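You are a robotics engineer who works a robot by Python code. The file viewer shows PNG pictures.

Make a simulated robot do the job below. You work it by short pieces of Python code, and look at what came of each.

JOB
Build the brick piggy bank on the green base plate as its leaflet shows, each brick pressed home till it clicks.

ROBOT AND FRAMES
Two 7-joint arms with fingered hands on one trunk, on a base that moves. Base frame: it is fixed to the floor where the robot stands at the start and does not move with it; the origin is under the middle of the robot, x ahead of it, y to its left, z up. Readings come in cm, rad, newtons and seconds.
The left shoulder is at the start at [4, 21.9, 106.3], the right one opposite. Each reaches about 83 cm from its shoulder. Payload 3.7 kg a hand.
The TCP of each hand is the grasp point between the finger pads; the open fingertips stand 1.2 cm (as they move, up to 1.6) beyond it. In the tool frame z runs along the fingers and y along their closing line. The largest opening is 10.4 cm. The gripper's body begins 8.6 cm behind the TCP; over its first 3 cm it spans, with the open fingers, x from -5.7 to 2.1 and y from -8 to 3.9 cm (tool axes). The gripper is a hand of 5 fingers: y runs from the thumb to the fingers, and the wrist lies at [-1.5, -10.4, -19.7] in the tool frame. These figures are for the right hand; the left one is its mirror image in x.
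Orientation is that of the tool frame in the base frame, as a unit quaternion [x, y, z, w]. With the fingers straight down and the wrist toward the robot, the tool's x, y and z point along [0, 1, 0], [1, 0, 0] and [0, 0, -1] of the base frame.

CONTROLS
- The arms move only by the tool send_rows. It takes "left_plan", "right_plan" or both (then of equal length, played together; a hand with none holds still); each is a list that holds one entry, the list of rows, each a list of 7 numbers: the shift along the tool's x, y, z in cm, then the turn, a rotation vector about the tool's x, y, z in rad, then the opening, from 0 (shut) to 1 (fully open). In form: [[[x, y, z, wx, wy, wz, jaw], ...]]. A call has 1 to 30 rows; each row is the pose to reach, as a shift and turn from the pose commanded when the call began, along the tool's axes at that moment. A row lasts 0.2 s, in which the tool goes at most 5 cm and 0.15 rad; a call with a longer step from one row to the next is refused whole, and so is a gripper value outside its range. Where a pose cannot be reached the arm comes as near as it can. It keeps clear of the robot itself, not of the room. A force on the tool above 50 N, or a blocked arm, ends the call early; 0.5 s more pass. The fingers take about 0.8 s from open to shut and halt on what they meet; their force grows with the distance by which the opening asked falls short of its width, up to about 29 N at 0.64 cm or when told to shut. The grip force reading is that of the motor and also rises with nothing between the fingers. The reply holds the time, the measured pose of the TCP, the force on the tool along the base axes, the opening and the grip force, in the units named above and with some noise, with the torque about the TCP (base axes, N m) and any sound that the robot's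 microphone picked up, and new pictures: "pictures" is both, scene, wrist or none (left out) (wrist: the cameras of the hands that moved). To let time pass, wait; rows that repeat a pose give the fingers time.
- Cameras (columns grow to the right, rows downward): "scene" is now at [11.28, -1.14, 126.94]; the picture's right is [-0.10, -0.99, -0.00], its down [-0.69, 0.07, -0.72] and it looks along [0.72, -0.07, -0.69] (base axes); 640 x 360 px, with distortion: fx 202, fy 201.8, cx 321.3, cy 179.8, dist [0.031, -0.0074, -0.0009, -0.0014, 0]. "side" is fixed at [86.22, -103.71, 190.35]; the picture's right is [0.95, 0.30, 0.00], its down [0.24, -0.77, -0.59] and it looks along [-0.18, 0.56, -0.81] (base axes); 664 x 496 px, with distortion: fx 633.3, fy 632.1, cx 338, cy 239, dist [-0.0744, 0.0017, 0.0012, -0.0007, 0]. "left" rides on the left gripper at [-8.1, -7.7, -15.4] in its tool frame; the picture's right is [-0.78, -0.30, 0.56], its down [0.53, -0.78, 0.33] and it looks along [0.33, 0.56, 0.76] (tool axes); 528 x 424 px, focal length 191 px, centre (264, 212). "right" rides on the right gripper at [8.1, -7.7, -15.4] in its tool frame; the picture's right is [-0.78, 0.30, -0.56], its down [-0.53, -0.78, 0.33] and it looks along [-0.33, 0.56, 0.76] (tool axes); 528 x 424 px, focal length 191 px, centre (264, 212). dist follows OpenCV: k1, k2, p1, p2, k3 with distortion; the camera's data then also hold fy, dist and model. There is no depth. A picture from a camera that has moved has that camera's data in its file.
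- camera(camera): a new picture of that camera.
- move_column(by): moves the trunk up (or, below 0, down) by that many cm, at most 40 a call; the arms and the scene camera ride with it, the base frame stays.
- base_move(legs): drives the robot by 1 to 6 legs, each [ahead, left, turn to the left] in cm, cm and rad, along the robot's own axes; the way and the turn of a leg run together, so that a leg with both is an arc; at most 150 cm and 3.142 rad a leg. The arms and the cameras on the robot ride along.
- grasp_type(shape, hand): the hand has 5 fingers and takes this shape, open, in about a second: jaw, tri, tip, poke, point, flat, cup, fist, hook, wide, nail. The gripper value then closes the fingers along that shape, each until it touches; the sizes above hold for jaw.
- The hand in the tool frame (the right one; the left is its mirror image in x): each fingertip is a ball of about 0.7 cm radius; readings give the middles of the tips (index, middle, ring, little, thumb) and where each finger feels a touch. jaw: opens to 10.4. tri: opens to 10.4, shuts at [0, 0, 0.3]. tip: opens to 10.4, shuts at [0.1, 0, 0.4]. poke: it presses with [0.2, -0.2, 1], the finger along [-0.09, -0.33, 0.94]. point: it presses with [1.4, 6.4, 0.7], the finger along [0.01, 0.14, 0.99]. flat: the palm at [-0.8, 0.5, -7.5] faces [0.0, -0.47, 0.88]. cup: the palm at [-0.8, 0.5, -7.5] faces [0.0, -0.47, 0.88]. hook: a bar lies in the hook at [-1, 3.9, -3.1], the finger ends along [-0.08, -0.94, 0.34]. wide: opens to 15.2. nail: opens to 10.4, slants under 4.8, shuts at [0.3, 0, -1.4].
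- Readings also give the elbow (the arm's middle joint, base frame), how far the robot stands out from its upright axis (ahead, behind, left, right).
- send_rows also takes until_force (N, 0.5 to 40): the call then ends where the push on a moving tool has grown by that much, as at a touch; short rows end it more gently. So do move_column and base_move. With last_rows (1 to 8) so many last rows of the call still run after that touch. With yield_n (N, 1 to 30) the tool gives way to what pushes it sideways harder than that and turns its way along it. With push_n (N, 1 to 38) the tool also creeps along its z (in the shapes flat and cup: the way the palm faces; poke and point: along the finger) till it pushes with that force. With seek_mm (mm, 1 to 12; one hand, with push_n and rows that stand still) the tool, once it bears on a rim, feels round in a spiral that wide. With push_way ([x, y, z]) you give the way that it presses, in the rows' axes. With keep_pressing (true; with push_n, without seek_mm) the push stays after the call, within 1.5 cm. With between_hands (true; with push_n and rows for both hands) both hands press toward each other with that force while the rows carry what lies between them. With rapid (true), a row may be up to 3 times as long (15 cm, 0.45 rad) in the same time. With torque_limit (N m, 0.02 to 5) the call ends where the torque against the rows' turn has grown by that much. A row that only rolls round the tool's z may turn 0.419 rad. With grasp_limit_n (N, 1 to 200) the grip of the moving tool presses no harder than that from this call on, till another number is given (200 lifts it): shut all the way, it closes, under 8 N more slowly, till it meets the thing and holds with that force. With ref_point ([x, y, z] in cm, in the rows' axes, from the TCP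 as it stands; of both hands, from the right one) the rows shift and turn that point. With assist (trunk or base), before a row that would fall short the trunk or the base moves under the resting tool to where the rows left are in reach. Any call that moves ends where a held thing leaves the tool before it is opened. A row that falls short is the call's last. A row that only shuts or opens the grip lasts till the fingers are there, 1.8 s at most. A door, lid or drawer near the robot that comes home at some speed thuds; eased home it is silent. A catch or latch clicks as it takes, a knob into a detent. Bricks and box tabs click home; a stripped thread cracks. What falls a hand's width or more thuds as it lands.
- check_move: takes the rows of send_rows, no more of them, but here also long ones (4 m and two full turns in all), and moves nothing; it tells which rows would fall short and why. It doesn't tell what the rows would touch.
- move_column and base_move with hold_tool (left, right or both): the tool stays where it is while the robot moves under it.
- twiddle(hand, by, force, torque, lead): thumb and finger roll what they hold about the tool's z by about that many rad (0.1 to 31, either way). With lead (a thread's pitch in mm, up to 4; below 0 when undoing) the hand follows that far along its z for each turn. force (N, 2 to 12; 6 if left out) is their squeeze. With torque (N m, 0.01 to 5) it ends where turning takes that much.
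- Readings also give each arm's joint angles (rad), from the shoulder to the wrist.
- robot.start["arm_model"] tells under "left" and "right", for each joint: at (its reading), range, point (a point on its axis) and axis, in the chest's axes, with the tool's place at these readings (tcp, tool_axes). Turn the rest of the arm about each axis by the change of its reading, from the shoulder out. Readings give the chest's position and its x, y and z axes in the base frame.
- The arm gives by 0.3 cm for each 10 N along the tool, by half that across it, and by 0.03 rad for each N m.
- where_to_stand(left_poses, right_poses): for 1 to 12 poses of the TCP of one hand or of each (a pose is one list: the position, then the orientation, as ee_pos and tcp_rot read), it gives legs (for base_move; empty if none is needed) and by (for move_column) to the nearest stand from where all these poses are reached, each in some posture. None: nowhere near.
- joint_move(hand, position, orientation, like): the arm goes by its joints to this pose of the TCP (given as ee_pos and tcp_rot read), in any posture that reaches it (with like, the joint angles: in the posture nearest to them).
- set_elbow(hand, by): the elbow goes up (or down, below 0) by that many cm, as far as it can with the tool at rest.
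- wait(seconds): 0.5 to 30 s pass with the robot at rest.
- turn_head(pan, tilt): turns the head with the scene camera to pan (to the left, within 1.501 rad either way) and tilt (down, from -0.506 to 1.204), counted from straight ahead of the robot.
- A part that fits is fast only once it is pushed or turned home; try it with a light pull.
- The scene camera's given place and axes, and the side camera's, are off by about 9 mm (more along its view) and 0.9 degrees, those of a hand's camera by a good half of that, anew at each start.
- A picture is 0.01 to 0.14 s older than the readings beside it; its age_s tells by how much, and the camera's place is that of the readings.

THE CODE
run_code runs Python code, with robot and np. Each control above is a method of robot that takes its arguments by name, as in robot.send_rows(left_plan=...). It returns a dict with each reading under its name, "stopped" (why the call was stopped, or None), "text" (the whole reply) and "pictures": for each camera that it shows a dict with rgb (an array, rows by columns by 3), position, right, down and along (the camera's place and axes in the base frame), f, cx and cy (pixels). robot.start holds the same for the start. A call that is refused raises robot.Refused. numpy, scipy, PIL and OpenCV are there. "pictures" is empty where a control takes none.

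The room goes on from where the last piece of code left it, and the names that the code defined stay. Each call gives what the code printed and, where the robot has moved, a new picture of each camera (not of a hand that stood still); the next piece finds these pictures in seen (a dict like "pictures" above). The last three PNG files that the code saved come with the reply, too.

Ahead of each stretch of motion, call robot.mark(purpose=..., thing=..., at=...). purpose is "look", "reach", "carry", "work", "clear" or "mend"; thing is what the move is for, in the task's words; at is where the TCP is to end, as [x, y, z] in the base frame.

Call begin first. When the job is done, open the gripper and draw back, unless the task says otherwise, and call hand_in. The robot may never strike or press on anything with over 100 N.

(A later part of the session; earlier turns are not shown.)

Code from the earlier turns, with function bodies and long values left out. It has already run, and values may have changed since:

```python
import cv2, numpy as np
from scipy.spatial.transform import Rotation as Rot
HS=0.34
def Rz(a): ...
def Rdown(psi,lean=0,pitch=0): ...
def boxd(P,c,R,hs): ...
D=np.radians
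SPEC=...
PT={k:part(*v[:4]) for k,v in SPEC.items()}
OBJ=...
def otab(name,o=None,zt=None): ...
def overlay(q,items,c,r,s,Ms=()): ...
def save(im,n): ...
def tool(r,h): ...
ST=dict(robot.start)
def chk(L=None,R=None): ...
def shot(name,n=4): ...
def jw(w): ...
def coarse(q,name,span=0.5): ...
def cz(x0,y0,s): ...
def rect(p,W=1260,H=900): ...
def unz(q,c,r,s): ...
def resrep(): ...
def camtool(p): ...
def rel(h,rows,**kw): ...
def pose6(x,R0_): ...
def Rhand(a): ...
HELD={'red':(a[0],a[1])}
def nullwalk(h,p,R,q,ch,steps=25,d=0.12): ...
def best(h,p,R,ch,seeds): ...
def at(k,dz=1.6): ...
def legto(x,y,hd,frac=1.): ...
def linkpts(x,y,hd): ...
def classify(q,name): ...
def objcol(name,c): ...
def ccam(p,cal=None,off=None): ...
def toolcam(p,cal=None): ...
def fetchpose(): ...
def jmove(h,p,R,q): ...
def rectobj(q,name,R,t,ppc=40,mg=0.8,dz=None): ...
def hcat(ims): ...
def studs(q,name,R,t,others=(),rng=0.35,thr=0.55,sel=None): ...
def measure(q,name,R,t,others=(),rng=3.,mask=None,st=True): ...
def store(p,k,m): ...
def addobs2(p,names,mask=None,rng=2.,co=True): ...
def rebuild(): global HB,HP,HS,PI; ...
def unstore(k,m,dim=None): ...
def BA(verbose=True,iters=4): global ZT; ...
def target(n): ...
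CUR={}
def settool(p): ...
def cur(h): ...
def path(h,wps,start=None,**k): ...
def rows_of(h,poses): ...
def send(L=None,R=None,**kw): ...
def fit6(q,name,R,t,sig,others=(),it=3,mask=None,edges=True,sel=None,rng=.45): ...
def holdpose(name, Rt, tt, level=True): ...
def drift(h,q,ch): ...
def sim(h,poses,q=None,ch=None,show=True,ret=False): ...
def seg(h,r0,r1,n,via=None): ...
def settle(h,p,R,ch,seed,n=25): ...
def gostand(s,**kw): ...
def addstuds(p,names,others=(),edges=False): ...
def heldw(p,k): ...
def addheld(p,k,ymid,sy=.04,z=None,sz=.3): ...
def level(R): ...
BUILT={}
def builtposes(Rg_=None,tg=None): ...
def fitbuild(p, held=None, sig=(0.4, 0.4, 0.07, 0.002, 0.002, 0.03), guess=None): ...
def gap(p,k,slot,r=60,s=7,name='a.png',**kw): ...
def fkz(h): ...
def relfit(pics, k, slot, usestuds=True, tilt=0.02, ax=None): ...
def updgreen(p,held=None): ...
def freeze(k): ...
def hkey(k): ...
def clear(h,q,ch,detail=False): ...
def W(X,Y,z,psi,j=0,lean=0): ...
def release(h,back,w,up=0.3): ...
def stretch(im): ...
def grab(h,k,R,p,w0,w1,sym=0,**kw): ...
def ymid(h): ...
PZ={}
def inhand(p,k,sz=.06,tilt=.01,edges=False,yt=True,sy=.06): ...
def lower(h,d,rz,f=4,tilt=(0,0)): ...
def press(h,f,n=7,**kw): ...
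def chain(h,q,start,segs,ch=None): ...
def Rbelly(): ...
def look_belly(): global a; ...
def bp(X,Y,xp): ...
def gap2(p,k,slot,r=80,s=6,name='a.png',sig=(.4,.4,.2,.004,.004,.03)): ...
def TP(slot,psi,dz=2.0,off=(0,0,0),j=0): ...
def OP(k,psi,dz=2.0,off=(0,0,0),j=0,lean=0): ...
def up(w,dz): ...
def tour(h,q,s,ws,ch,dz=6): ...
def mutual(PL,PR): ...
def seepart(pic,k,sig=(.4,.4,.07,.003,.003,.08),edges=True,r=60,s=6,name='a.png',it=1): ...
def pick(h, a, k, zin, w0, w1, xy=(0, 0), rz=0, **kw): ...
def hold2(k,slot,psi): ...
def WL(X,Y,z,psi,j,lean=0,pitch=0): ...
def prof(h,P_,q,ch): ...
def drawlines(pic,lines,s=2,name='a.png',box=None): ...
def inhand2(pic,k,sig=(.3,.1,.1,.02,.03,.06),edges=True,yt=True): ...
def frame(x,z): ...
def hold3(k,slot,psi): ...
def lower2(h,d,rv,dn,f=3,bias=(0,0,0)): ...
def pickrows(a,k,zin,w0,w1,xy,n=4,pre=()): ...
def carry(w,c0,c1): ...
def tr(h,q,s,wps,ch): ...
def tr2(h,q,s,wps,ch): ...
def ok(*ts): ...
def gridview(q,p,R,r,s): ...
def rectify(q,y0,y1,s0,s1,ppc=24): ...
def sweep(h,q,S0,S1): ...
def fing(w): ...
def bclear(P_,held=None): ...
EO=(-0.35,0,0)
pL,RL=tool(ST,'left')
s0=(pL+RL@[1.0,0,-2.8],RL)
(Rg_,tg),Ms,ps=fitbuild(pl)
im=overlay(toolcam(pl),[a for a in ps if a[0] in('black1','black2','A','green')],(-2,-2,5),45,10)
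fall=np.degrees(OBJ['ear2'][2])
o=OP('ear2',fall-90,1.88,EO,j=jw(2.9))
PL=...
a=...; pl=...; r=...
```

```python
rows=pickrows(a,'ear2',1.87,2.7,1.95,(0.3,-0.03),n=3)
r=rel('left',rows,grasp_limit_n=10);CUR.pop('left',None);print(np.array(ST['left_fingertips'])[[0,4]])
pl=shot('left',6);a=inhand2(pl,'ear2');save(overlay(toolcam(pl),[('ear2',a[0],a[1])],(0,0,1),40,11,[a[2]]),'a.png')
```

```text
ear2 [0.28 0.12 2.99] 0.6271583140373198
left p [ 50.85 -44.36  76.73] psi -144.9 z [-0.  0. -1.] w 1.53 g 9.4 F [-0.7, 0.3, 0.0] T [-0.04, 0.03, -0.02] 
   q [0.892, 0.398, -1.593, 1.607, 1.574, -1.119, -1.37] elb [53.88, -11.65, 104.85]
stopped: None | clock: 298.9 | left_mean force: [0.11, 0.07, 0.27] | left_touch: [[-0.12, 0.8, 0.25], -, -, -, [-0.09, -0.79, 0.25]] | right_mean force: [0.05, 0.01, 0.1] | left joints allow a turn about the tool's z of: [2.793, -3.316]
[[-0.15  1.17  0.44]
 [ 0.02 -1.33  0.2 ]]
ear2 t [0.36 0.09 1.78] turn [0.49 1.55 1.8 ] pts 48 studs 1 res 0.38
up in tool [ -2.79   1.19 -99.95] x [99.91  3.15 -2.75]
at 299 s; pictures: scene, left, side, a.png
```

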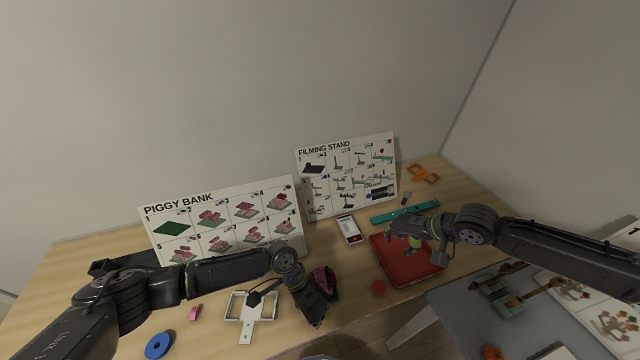

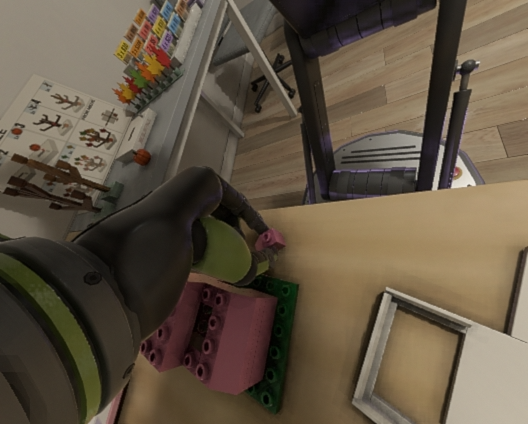

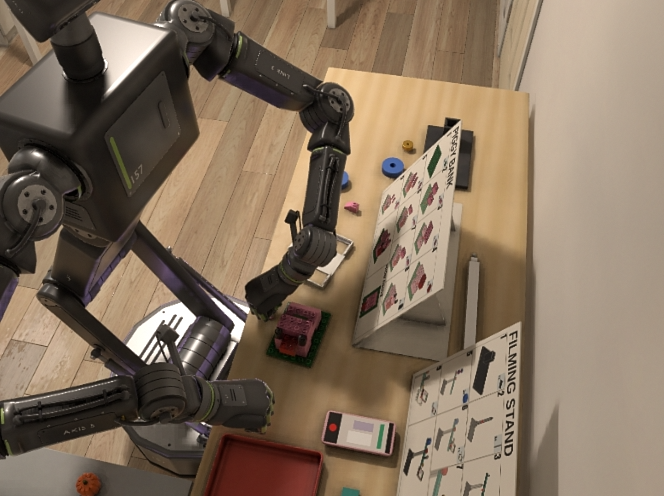

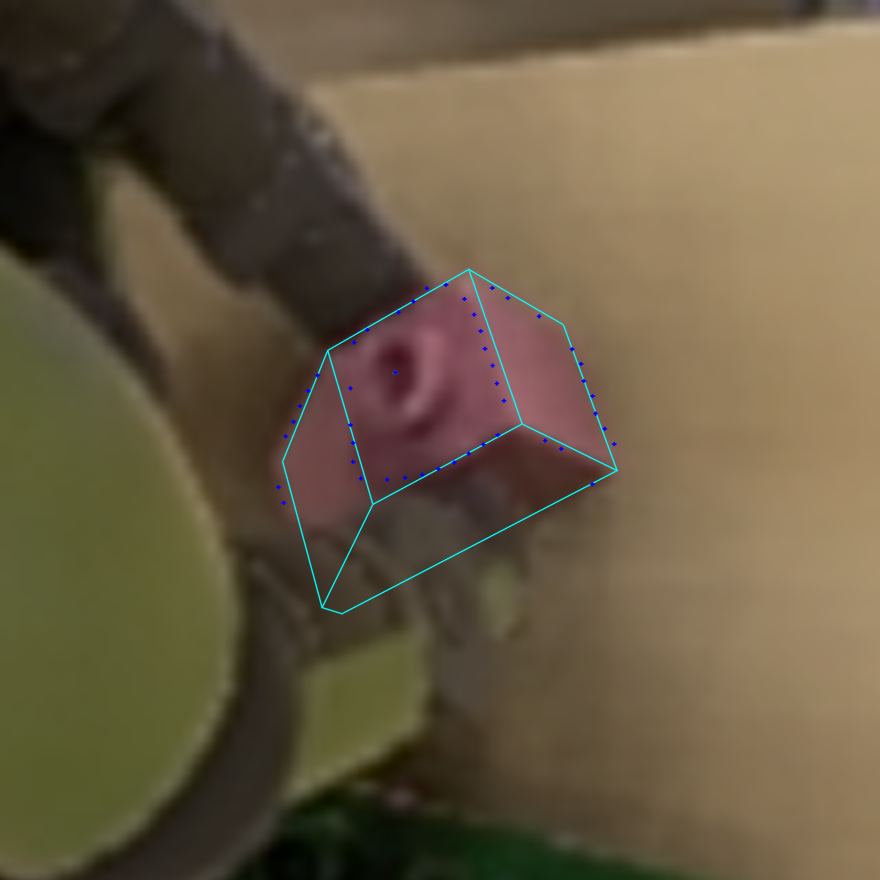

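```python
ref2=pl;ref2fit=[np.array(x) for x in HELD['ear2']]
for i in range(2):
    a=inhand2(pl,'ear2');
ref2fit=[np.array(x) for x in HELD['ear2']]
PZ['ear2']=1.77;a=inhand(pl,'ear2',edges=True,tilt=.002,sz=.03);ref2lev=[np.array(x) for x in HELD['ear2']];print(ref2lev)
Rt,tt=target('ear1');hp=holdpose('ear2',Rt,tt+[0,0,1.2]);hv=(hp[0],hp[1],0);print(hv[0],np.degrees(np.arctan2(hp[1][1,1],hp[1][0,1])))
pL,RL=tool(ST,'left')
PL=path('left',[(pL+[-.2,0,3],RL,0),(pL+[0.3,-.6,8],Rdown(D(-152)),0),(hv[0]+[-1.3,.6,1.6],Rdown(D(-174)),0),hv],v=2.6,w=.11);bclear(PL,'ear2');sim('left',PL)
robot.mark(purpose='carry',thing='pink slope ear',at=[float(x) for x in hv[0]])
r=send(L=PL)
pl=shot('left',6);a=inhand2(pl,'ear2');a=inhand2(pl,'ear2');d,rv=gap2(pl,'ear2','ear1',r=50,s=9)
print('change since table',HELD['ear2'][1]-ref2fit[1],np.degrees(Rot.from_matrix(HELD['ear2'][0]@ref2fit[0].T).as_rotvec()))
```

```text
ear2 t [0.37 0.07 1.71] turn [0.1  0.95 0.58] pts 49 studs 1 res 0.23
up in tool [ -4.46   1.34 -99.89] x [99.82  4.17 -4.4 ]
ear2 t [0.36 0.04 1.65] turn [ 0.02  0.29 -0.15] pts 49 studs 1 res 0.24
up in tool [ -4.97   1.39 -99.87] x [99.8   3.92 -4.91]
ear2 t [0.29 0.09 1.76] turn [ 0.02  0.04 -0.84] pts 50 studs 1 res 0.48
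[array([[ 1.  ,  0.02, -0.  ],
       [ 0.02, -1.  ,  0.  ],
       [-0.  , -0.  , -1.  ]]), array([0.29, 0.09, 1.76])]
[ 56.61 -48.46  85.01] -178.84151821327575
[(1.4, 'A', 14), (2.1, 'slope', 6), (3.0, 'slope', 6), (3.7, 'A', 16), (3.5, 'A', 16), (3.1, 'A', 16), (2.8, 'A', 16), (2.5, 'A', 16), (1.7, 'A', 15), (0.8, 'A', 15)]
left 10 rows; q [ 1.14  0.08 -1.59  1.28  1.8  -1.57 -1.85] elb [ 58.37 -22.32 110.46] lim 0.44  {}
left p [ 56.71 -48.37  85.1 ] psi -178.7 z [ 0.  0. -1.] w 1.53 g 9.8 F [-0.4, 0.1, 0.0] T [0.0, 0.04, 0.01] 
   q [1.129, 0.094, -1.562, 1.306, 1.773, -1.585, -1.833] elb [58.19, -22.13, 110.09]
stopped: None | clock: 301.4 | left_touch: [[-0.1, 0.74, 0.22], -, -, -, [-0.03, -0.84, 0.18]] | left joints allow a turn about the tool's z of: [1.571, -3.491]
ear2 t [ 0.23 -0.04  1.74] turn [ 2.01 -2.7   0.74] pts 44 studs 1 res 0.19
up in tool [  4.62   3.56 -99.83] x [99.82  3.65  4.75]
ear2 t [ 0.23 -0.07  1.75] turn [ 0.75 -0.07 -0.44] pts 42 studs 1 res 0.13
up in tool [  4.78   4.83 -99.77] x [99.84  2.83  4.92]
build {'green': (13, [0.01, 0.03]), 'red': (2, [0.45, -0.12]), 'a14': (1, [-0.52, -0.19]), 'b14': (1, [-0.51, 0.13]), 'slope': (4, [0.02, -0.2]), 'A': (5, [-0.08, 0.01])} res 0.14 shift [-0.01  0.14 -0.15] [0.04 0.14 0.07]
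TO GO (tool axes) [0.09 0.17 1.19] turn deg [-2.96  2.9  -0.18] build up in tool [  -0.27   -0.34 -100.  ]
change since table [-0.12 -0.11  0.1 ] [ 1.97 -5.57 -0.62]
at 301 s; pictures: scene, left, side, a.png
```

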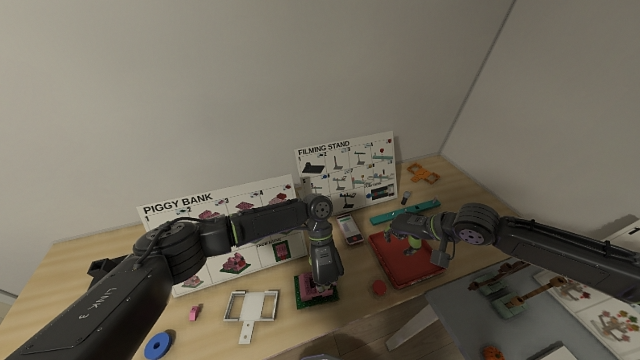

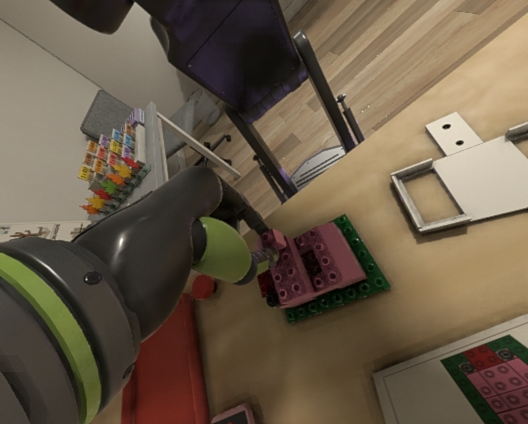

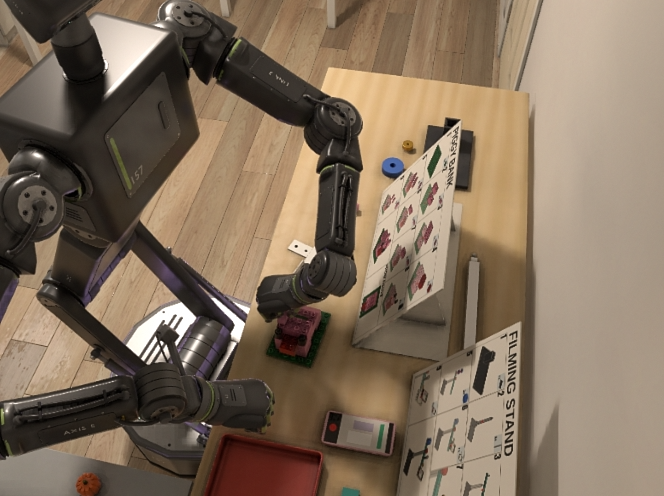

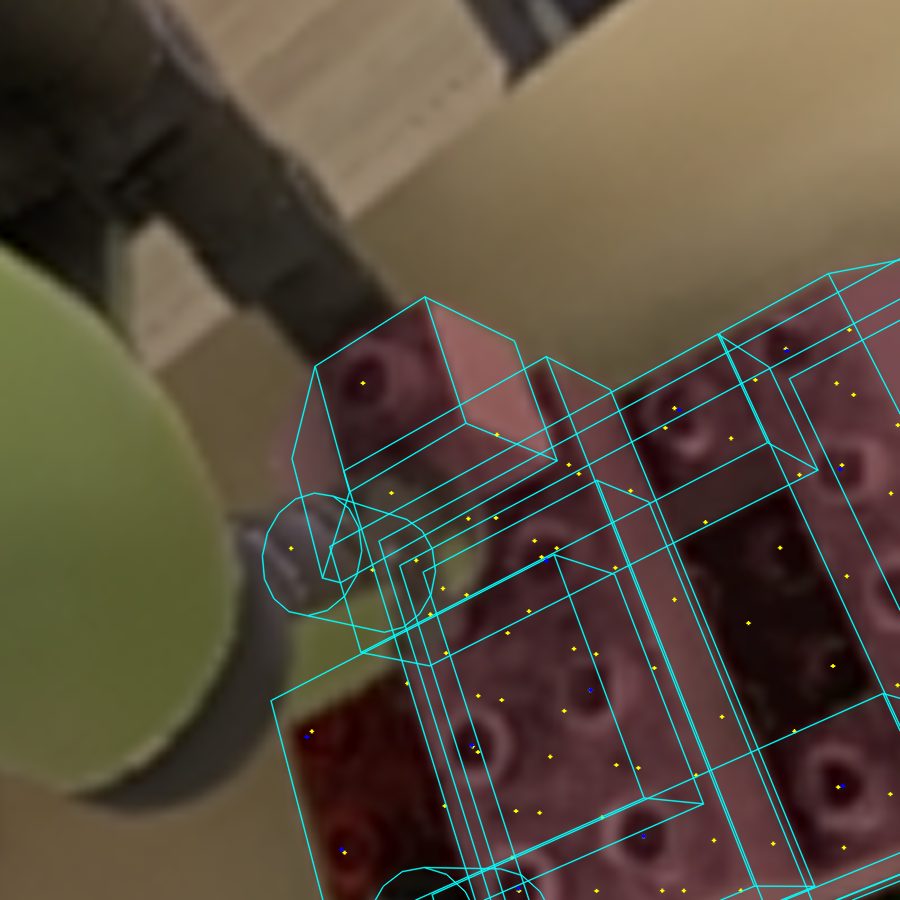

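```python
pl=shot('left',10)
def ov(p,pose,k='ear2',r=26,s=17,c=(0.2,0,1)):
    q=toolcam(p);return overlay(q,[(k,)+tuple(pose)] if pose is not None else [],c,r,s)
def st(im):
    im=im.astype(np.float32);lo,hi=np.percentile(im,1),np.percentile(im,99);return np.clip((im-lo)/(hi-lo)*255,0,255).astype(np.uint8)
save(hcat([st(ov(ref2,ref2lev)),st(ov(pl,ref2lev))]),'a.png');save(hcat([st(ov(ref2,None)),st(ov(pl,None))]),'b.png')
print(PT['ear2']['body'],HS)
```

```text
[array([[-1.59, -0.79,  0.  ],
       [ 1.59, -0.79,  0.  ],
       [ 1.59, -0.79,  0.35],
       [ 0.  , -0.79,  1.83],
       [-1.59, -0.79,  1.83]]), array([[-1.59,  0.79,  1.83],
       [ 0.  ,  0.79,  1.83],
       [ 1.59,  0.79,  0.35],
       [ 1.59,  0.79,  0.  ],
       [-1.59,  0.79,  0.  ]]), array([[-1.59, -0.79,  0.  ],
       [-1.59,  0.79,  0.  ],
       [ 1.59,  0.79,  0.  ],
       [ 1.59, -0.79,  0.  ]]), array([[ 1.59, -0.79,  0.  ],
       [ 1.59,  0.79,  0.  ],
       [ 1.59,  0.79,  0.35],
       [ 1.59, -0.79,  0.35]]), array([[ 1.59, -0.79,  0.35],
       [ 1.59,  0.79,  0.35],
       [ 0.  ,  0.79,  1.83],
       [ 0.  , -0.79,  1.83]]), array([[ 0.  , -0.79,  1.83],
       [ 0.  ,  0.79,  1.83],
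       [-1.59,  0.79,  1.83],
       [-1.59, -0.79,  1.83]]), array([[-1.59, -0.79,  1.83],
       [-1.59,  0.79,  1.83],
       [-1.59,  0.79,  0.  ],
       [-1.59, -0.79,  0.  ]])] 0.4485348861085138
at 301 s; pictures: a.png, b.png
```

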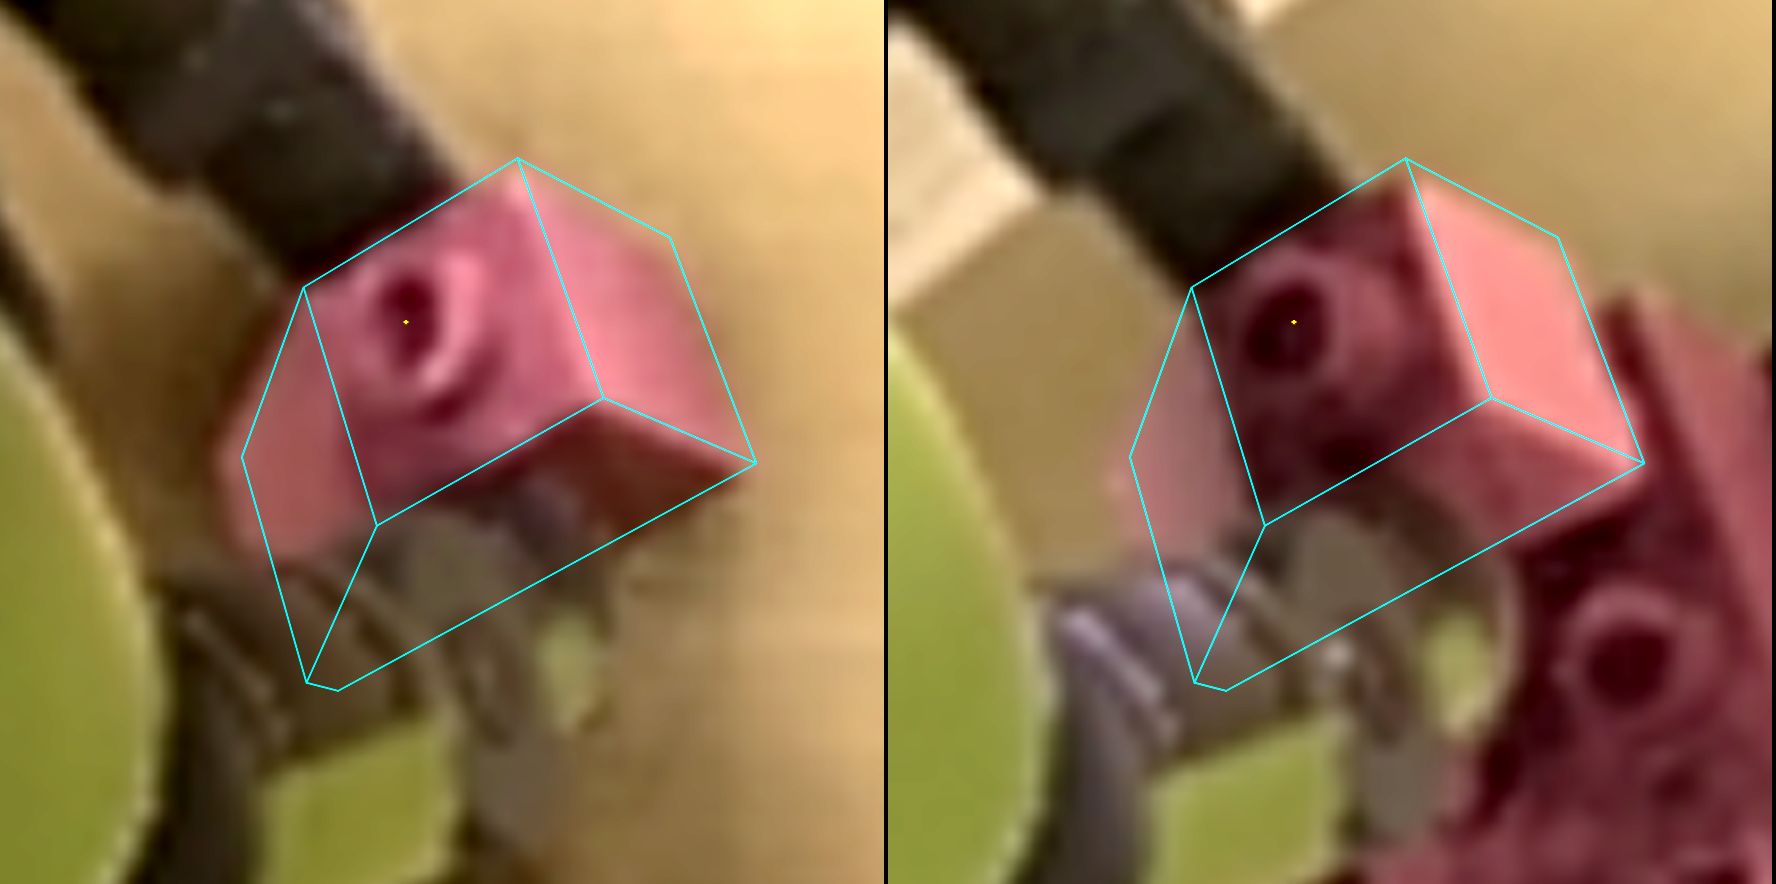

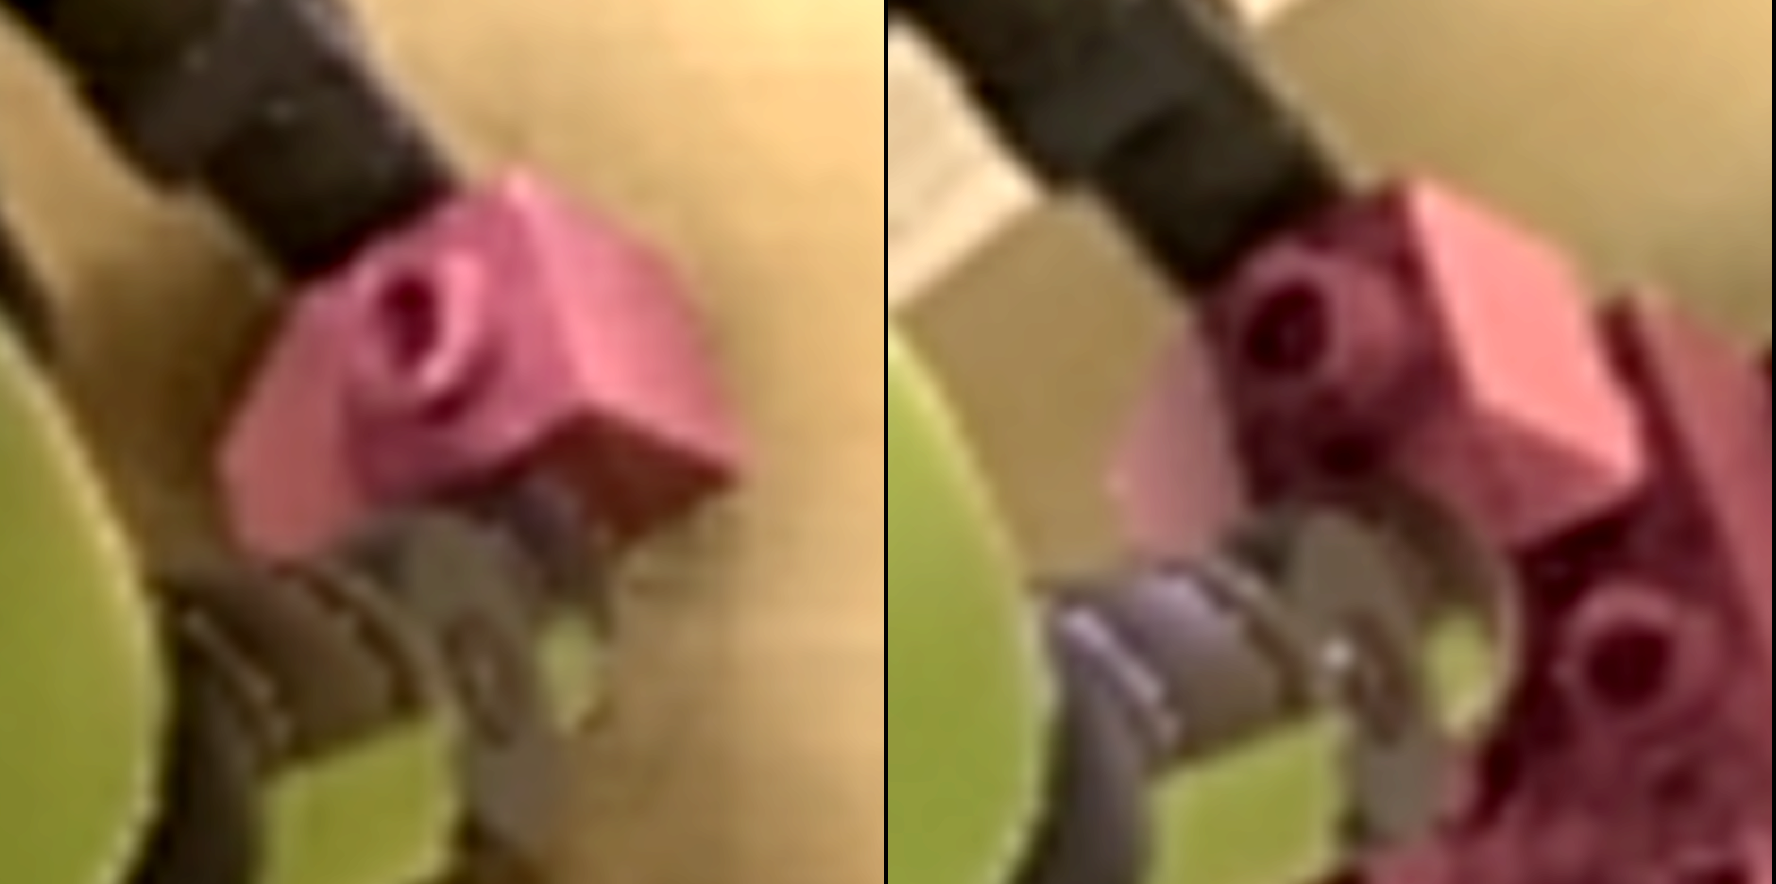

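```python
HELD['ear2']=(Rz(D(1.5))@np.diag([1.,-1,-1]),np.array([0.32,-0.01,1.76]));d,rv=gap2(pl,'ear2','ear1',r=50,s=9)
robot.mark(purpose='work',thing='pink slope ear',at=[float(x) for x in tool(ST,'left')[0]-[0,0,d[2]]])
r=lower2('left',d,[0,0,rv[2]],[0,0,1],f=2.5);print(r.get('heard'))
pl=shot('left',8);d,rv=gap2(pl,'ear2','ear1',r=40,s=11);save(hcat([st(ov(pl,HELD['ear2'])),st(ov(pl,None))]),'b.png')
```

```text
build {'green': (13, [0.01, 0.03]), 'red': (2, [0.47, -0.14]), 'a14': (1, [-0.51, -0.2]), 'b14': (1, [-0.51, 0.13]), 'slope': (4, [0.02, -0.2]), 'A': (5, [-0.08, 0.02])} res 0.15 shift [-0.01  0.13 -0.15] [0.04 0.13 0.07]
TO GO (tool axes) [0.09 0.19 1.17] turn deg [-0.19  0.15  0.01] build up in tool [  -0.26   -0.34 -100.  ]
left p [ 56.45 -48.51  84.21] psi -178.7 z [ 0.  0. -1.] w 1.5 g 9.8 F [0.2, -0.5, 0.6] T [0.0, -0.02, -0.01] 
   q [1.114, 0.087, -1.567, 1.29, 1.759, -1.574, -1.841] elb [57.8, -22.27, 109.5]
stopped: stopped in row 6 (left hand): the force on the tool changed by as much as was asked; the commanded pose now lies on the row's line, as far along as the tool got | clock: 303.0 | left_touch: [[-0.07, 0.79, 0.36], -, -, -, [0.0, -0.81, 0.21]] | left joints allow a turn about the tool's z of: [1.571, -3.491] | stopped in row 6 (left hand): the force on the tool changed by as much as was asked; the commanded pose now lies on the row's line, as far along as the tool got
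moved [-0.14 -0.11 -0.86] of 1.17
None
build {'green': (13, [0.02, 0.02]), 'red': (1, [0.06, 0.13]), 'a14': (1, [0.08, -0.15]), 'b14': (1, [-0.5, -0.09]), 'slope': (4, [0.02, -0.03]), 'A': (5, [-0.04, -0.12])} res 0.09 shift [ 0.02  0.13 -0.1 ] [-0.08  0.01 -0.04]
TO GO (tool axes) [-0.03  0.08  0.34] turn deg [-0.38  0.12  0.06] build up in tool [  -0.21   -0.67 -100.  ]
at 303 s; pictures: scene, left, side, a.png, b.png
```

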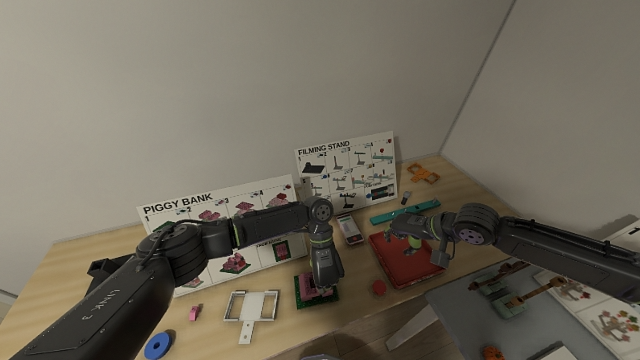

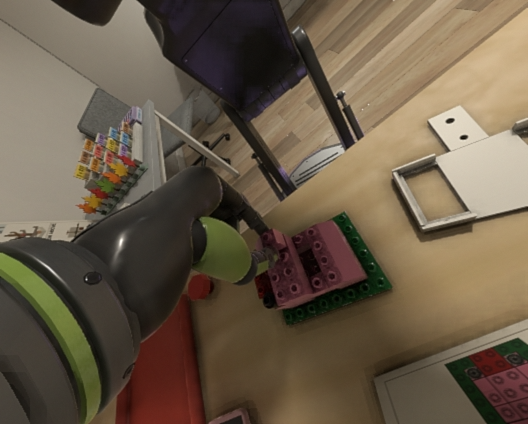

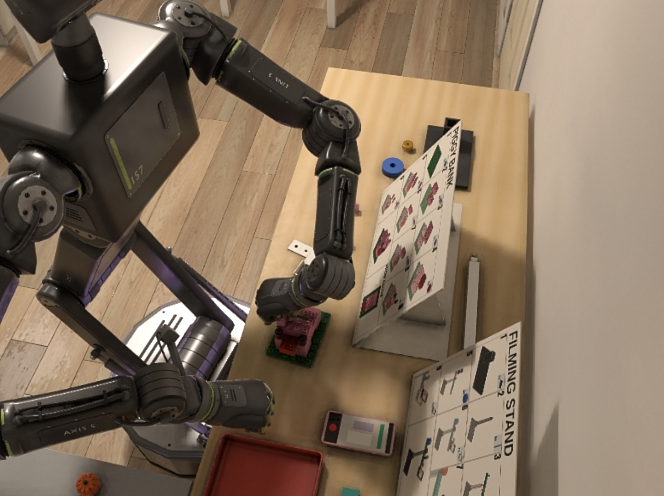

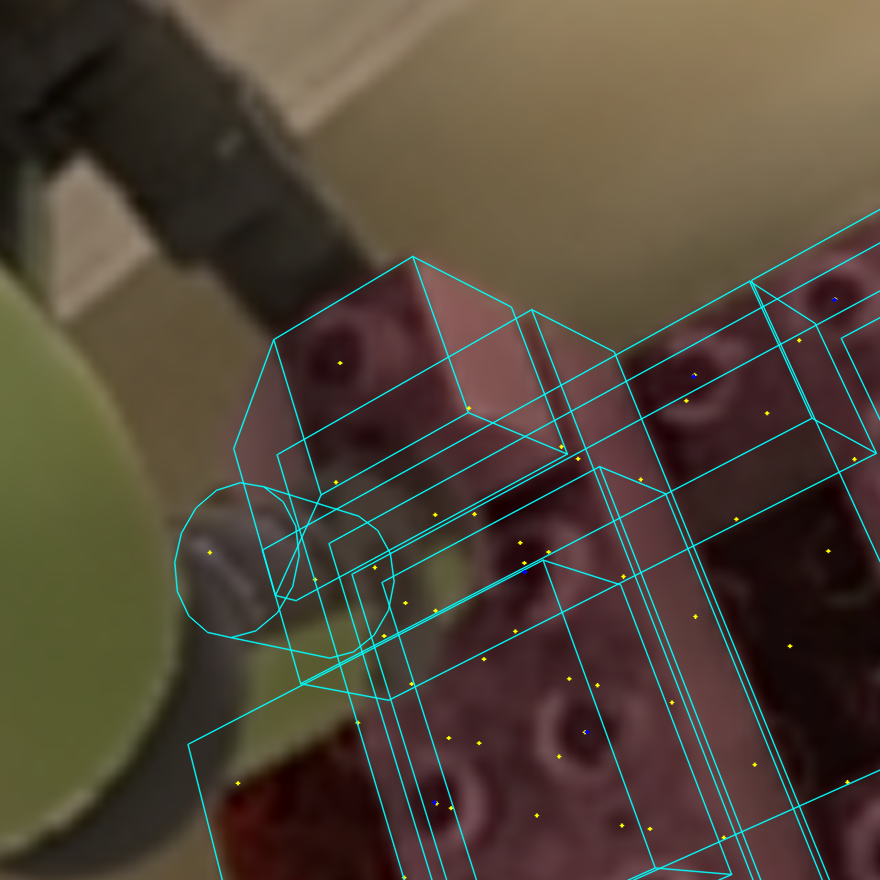

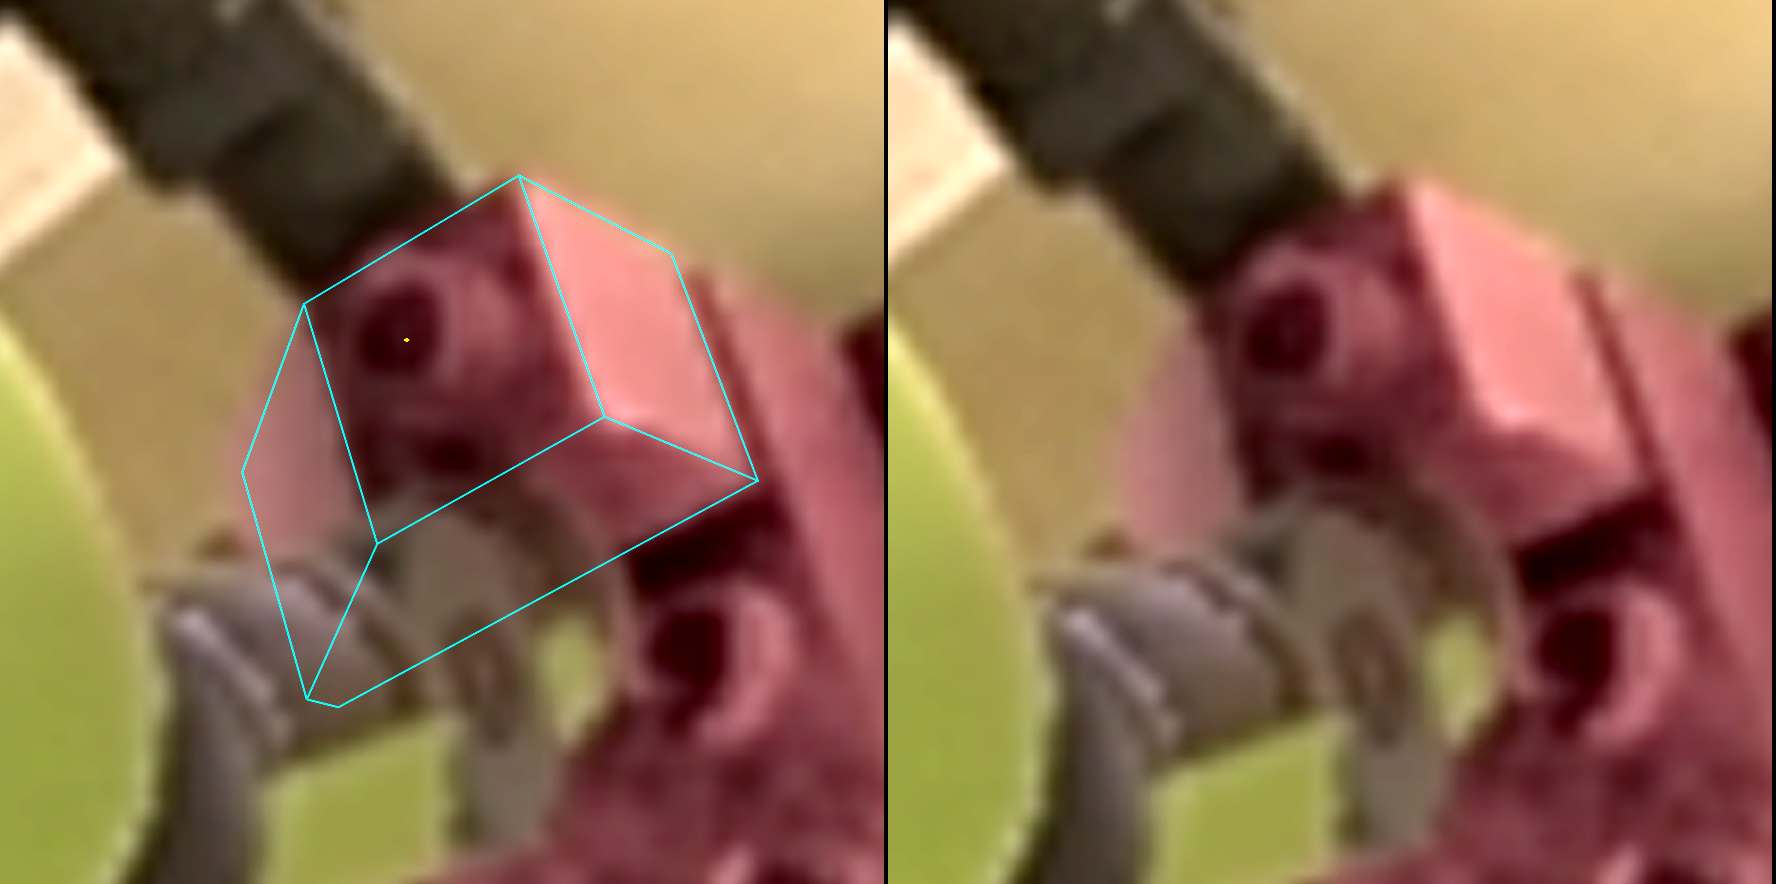

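```python
z0=fkz('left');r=rel('left',[[-0.02,0.06,0,0,0,0,0]]*8,push_n=12,grasp_limit_n=15);CUR.pop('left',None);print(fkz('left')-z0,r.get('heard'))
pl=shot('left',8);d,rv=gap2(pl,'ear2','ear1',r=40,s=11);save(hcat([st(ov(pl,HELD['ear2'])),st(ov(pl,None))]),'b.png')
```

```text
left p [ 56.46 -48.69  83.44] psi -178.7 z [ 0.01  0.   -1.  ] w 1.54 g 15.1 F [0.1, 0.4, 11.6] T [0.02, 0.05, 0.01] 
   q [1.101, 0.08, -1.569, 1.271, 1.751, -1.569, -1.859] elb [57.39, -22.3, 109.2]
stopped: None | clock: 304.9 | left_mean force: [0.74, -0.56, 8.86] | left_touch: [[-0.22, 0.81, 0.32], -, -, -, [-0.11, -0.74, 0.27]] | right_mean force: [-0.05, 0.28, -0.12] | left joints allow a turn about the tool's z of: [1.571, -3.665] | heard: click
[-0.09 -0.1  -0.69] click
build {'green': (13, [0.0, 0.03]), 'red': (1, [0.32, 0.23]), 'a14': (1, [-1.09, -0.19]), 'b14': (1, [0.0, 0.05]), 'slope': (4, [-0.02, -0.12]), 'A': (4, [0.01, 0.07])} res 0.14 shift [-0.08  0.18 -0.12] [-0.03 -0.02  0.09]
TO GO (tool axes) [-0.16  0.03 -0.3 ] turn deg [-0.13 -0.19  0.24] build up in tool [   0.34   -0.22 -100.  ]
at 305 s; pictures: scene, left, side, a.png, b.png
```

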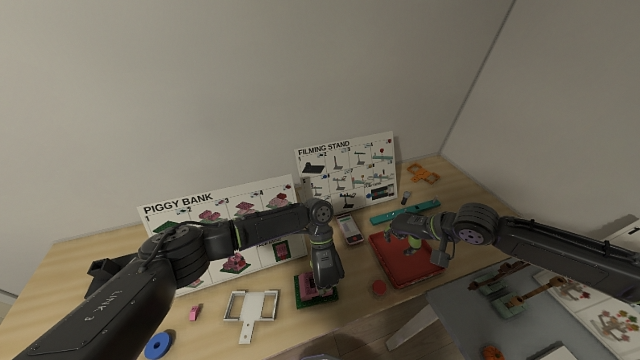

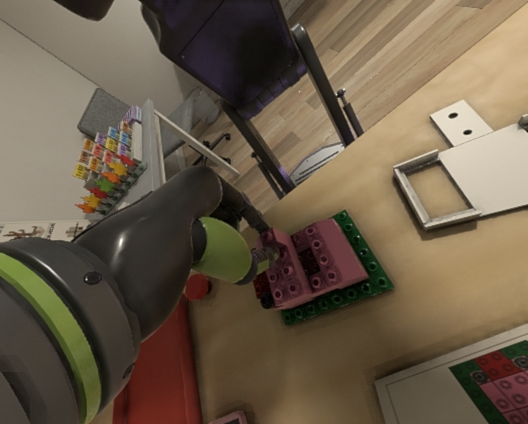

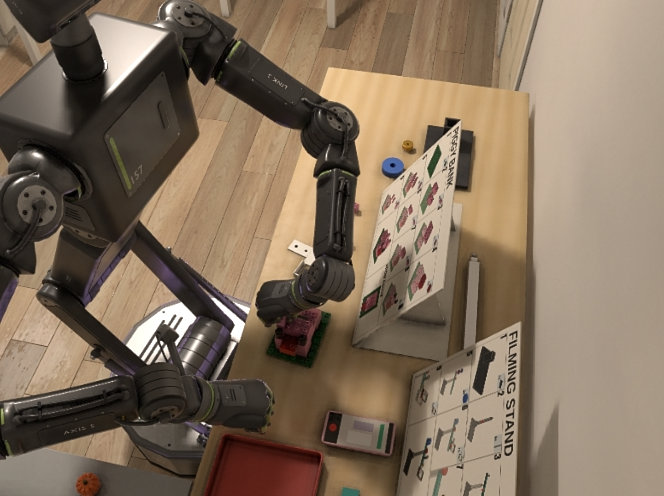

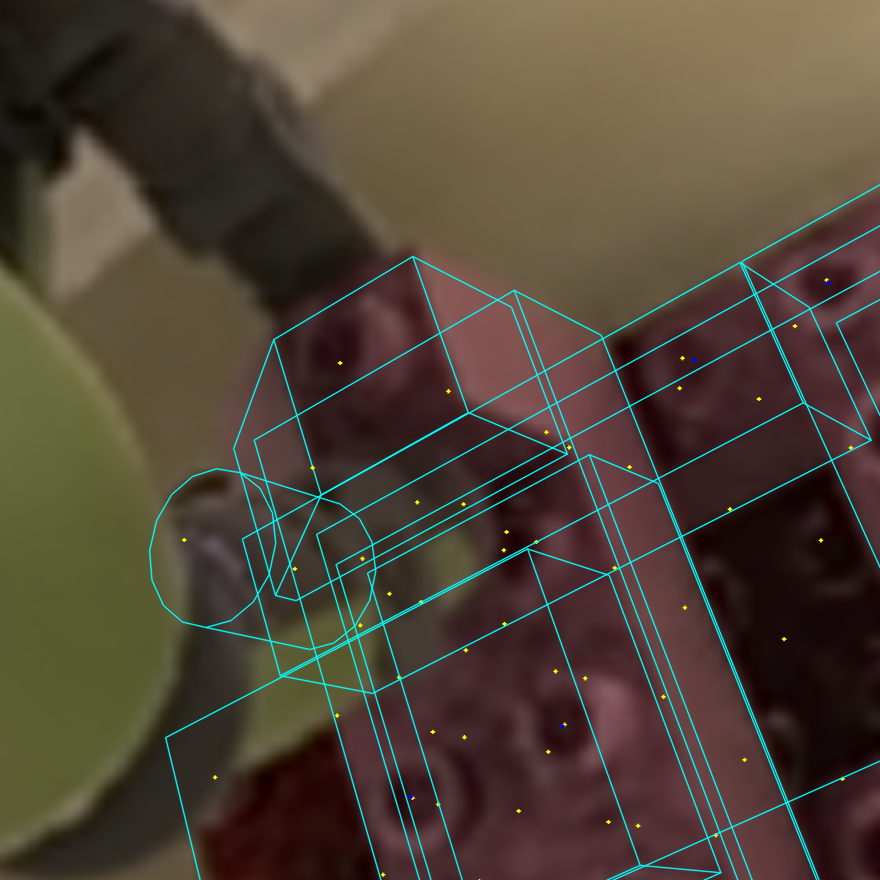

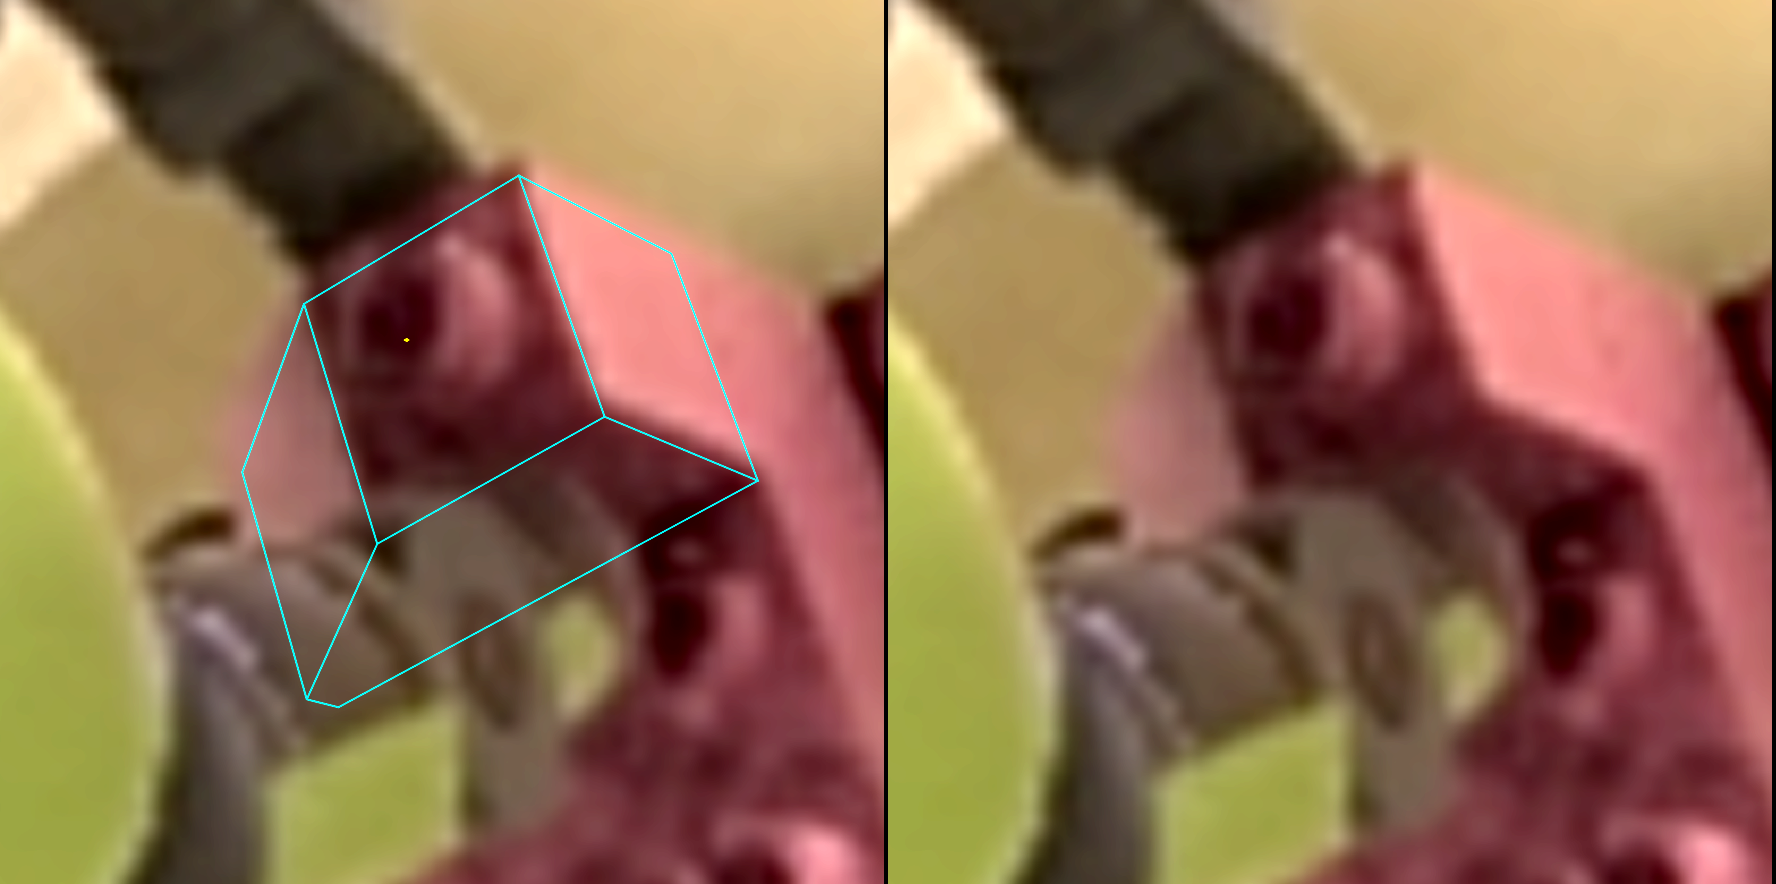

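```python
pL,RL=tool(ST,'left')
robot.mark(purpose='clear',thing='pink slope ear',at=[float(x) for x in pL+[0,0,3]])
r=rel('left',[[0,0,-0.45,0,0,0,0],[0,0,-0.65,0,0,0,jw(2.2)],[0,0,-0.9,0,0,0,jw(2.8)],[0,0.1,-1.9,0,0,0,jw(2.9)],[-0.2,0.2,-3.5,0,0,0,jw(2.9)]]);CUR.pop('left',None);HELD.pop('ear2');BUILT['ear2']='ear1'
pl=shot('left',6);updgreen(pl)
(Rg_,tg),Ms,ps=fitbuild(pl);im=overlay(toolcam(pl),[a for a in ps if a[0] in('ear2','A','green')],(0,-1,5),45,10)
save(hcat([im,overlay(toolcam(pl),[],(0,-1,5),45,10)]),'b.png')
pc=shot('scene',4)
fall=np.degrees(OBJ['ear1'][2]);o=OP('ear1',fall+90-360,1.88,EO,j=jw(2.9));print(o[0],fall)
pL,RL=tool(ST,'left')
PL=path('left',[(pL+[-0.3,5,2.5],Rdown(D(-172)),jw(2.9)),(np.array([57.5,-22,88]),Rdown(D(-125)),jw(2.9)),(o[0]+[-.5,-.8,6.5],Rdown(D(fall-273)),jw(2.9)),up(o,2.8)],v=4.0,w=.135);bclear(PL[:6]);sim('left',PL+[o]*3);chk(L=PL)
save(hcat([overlay(ccam(pc),[('ear1',)+otab('ear1')],otab('ear1')[1],60,7)]),'a.png')
```

```text
left p [ 56.21 -48.27  86.47] psi -178.7 z [ 0.01  0.   -1.  ] w 2.93 g 0.1 F [0.2, -0.1, 0.3] T [0.0, -0.02, 0.03] 
   q [1.136, 0.11, -1.536, 1.36, 1.773, -1.604, -1.787] elb [58.12, -21.5, 110.35]
stopped: None | clock: 306.3 | left joints allow a turn about the tool's z of: [1.571, -3.491]
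build {'green': (13, [-0.0, 0.04]), 'a14': (1, [-0.11, 0.01]), 'b14': (1, [-0.14, -0.08]), 'slope': (4, [0.08, 0.05]), 'A': (5, [-0.07, 0.02]), 'ear2': (1, [-0.09, -0.05])} res 0.09 shift [ 0.02  0.01 -0.1 ] [0.04 0.01 0.27]
green now [ 58.93 -47.18  75.11] -90.51453668307092
build {'green': (13, [-0.0, 0.04]), 'a14': (1, [-0.11, 0.01]), 'b14': (1, [-0.13, -0.08]), 'slope': (4, [0.08, 0.05]), 'A': (5, [-0.07, 0.02]), 'ear2': (1, [-0.09, -0.05])} res 0.09 shift [ 0.  -0.  -0.1] [0.04 0.01 0.  ]
[ 59.73 -11.89  76.89] 167.58591367715331
[(2.3, 'ear2', 5), (4.7, 'ear2', 5), (7.1, 'ear2', 0), (8.7, 'slope', 0), (9, '', 0), (9, '', 0)]
left 16 rows; q [ 0.76  1.19 -1.42  1.52  2.07 -0.94 -1.78] elb [ 41.66   7.36 113.91] lim 0.42  {'leaf': (2.3, 32, 13)}
every row is in reach
left fingertips at the last pose, as now bent (base frame): [[59.2, -14.0, 79.3], [60.7, -11.7, 84.6], [62.4, -11.8, 85.5], [63.6, -12.1, 86.2], [60.3, -9.7, 79.4]]
at 306 s; pictures: scene, left, side, b.png, a.png
```

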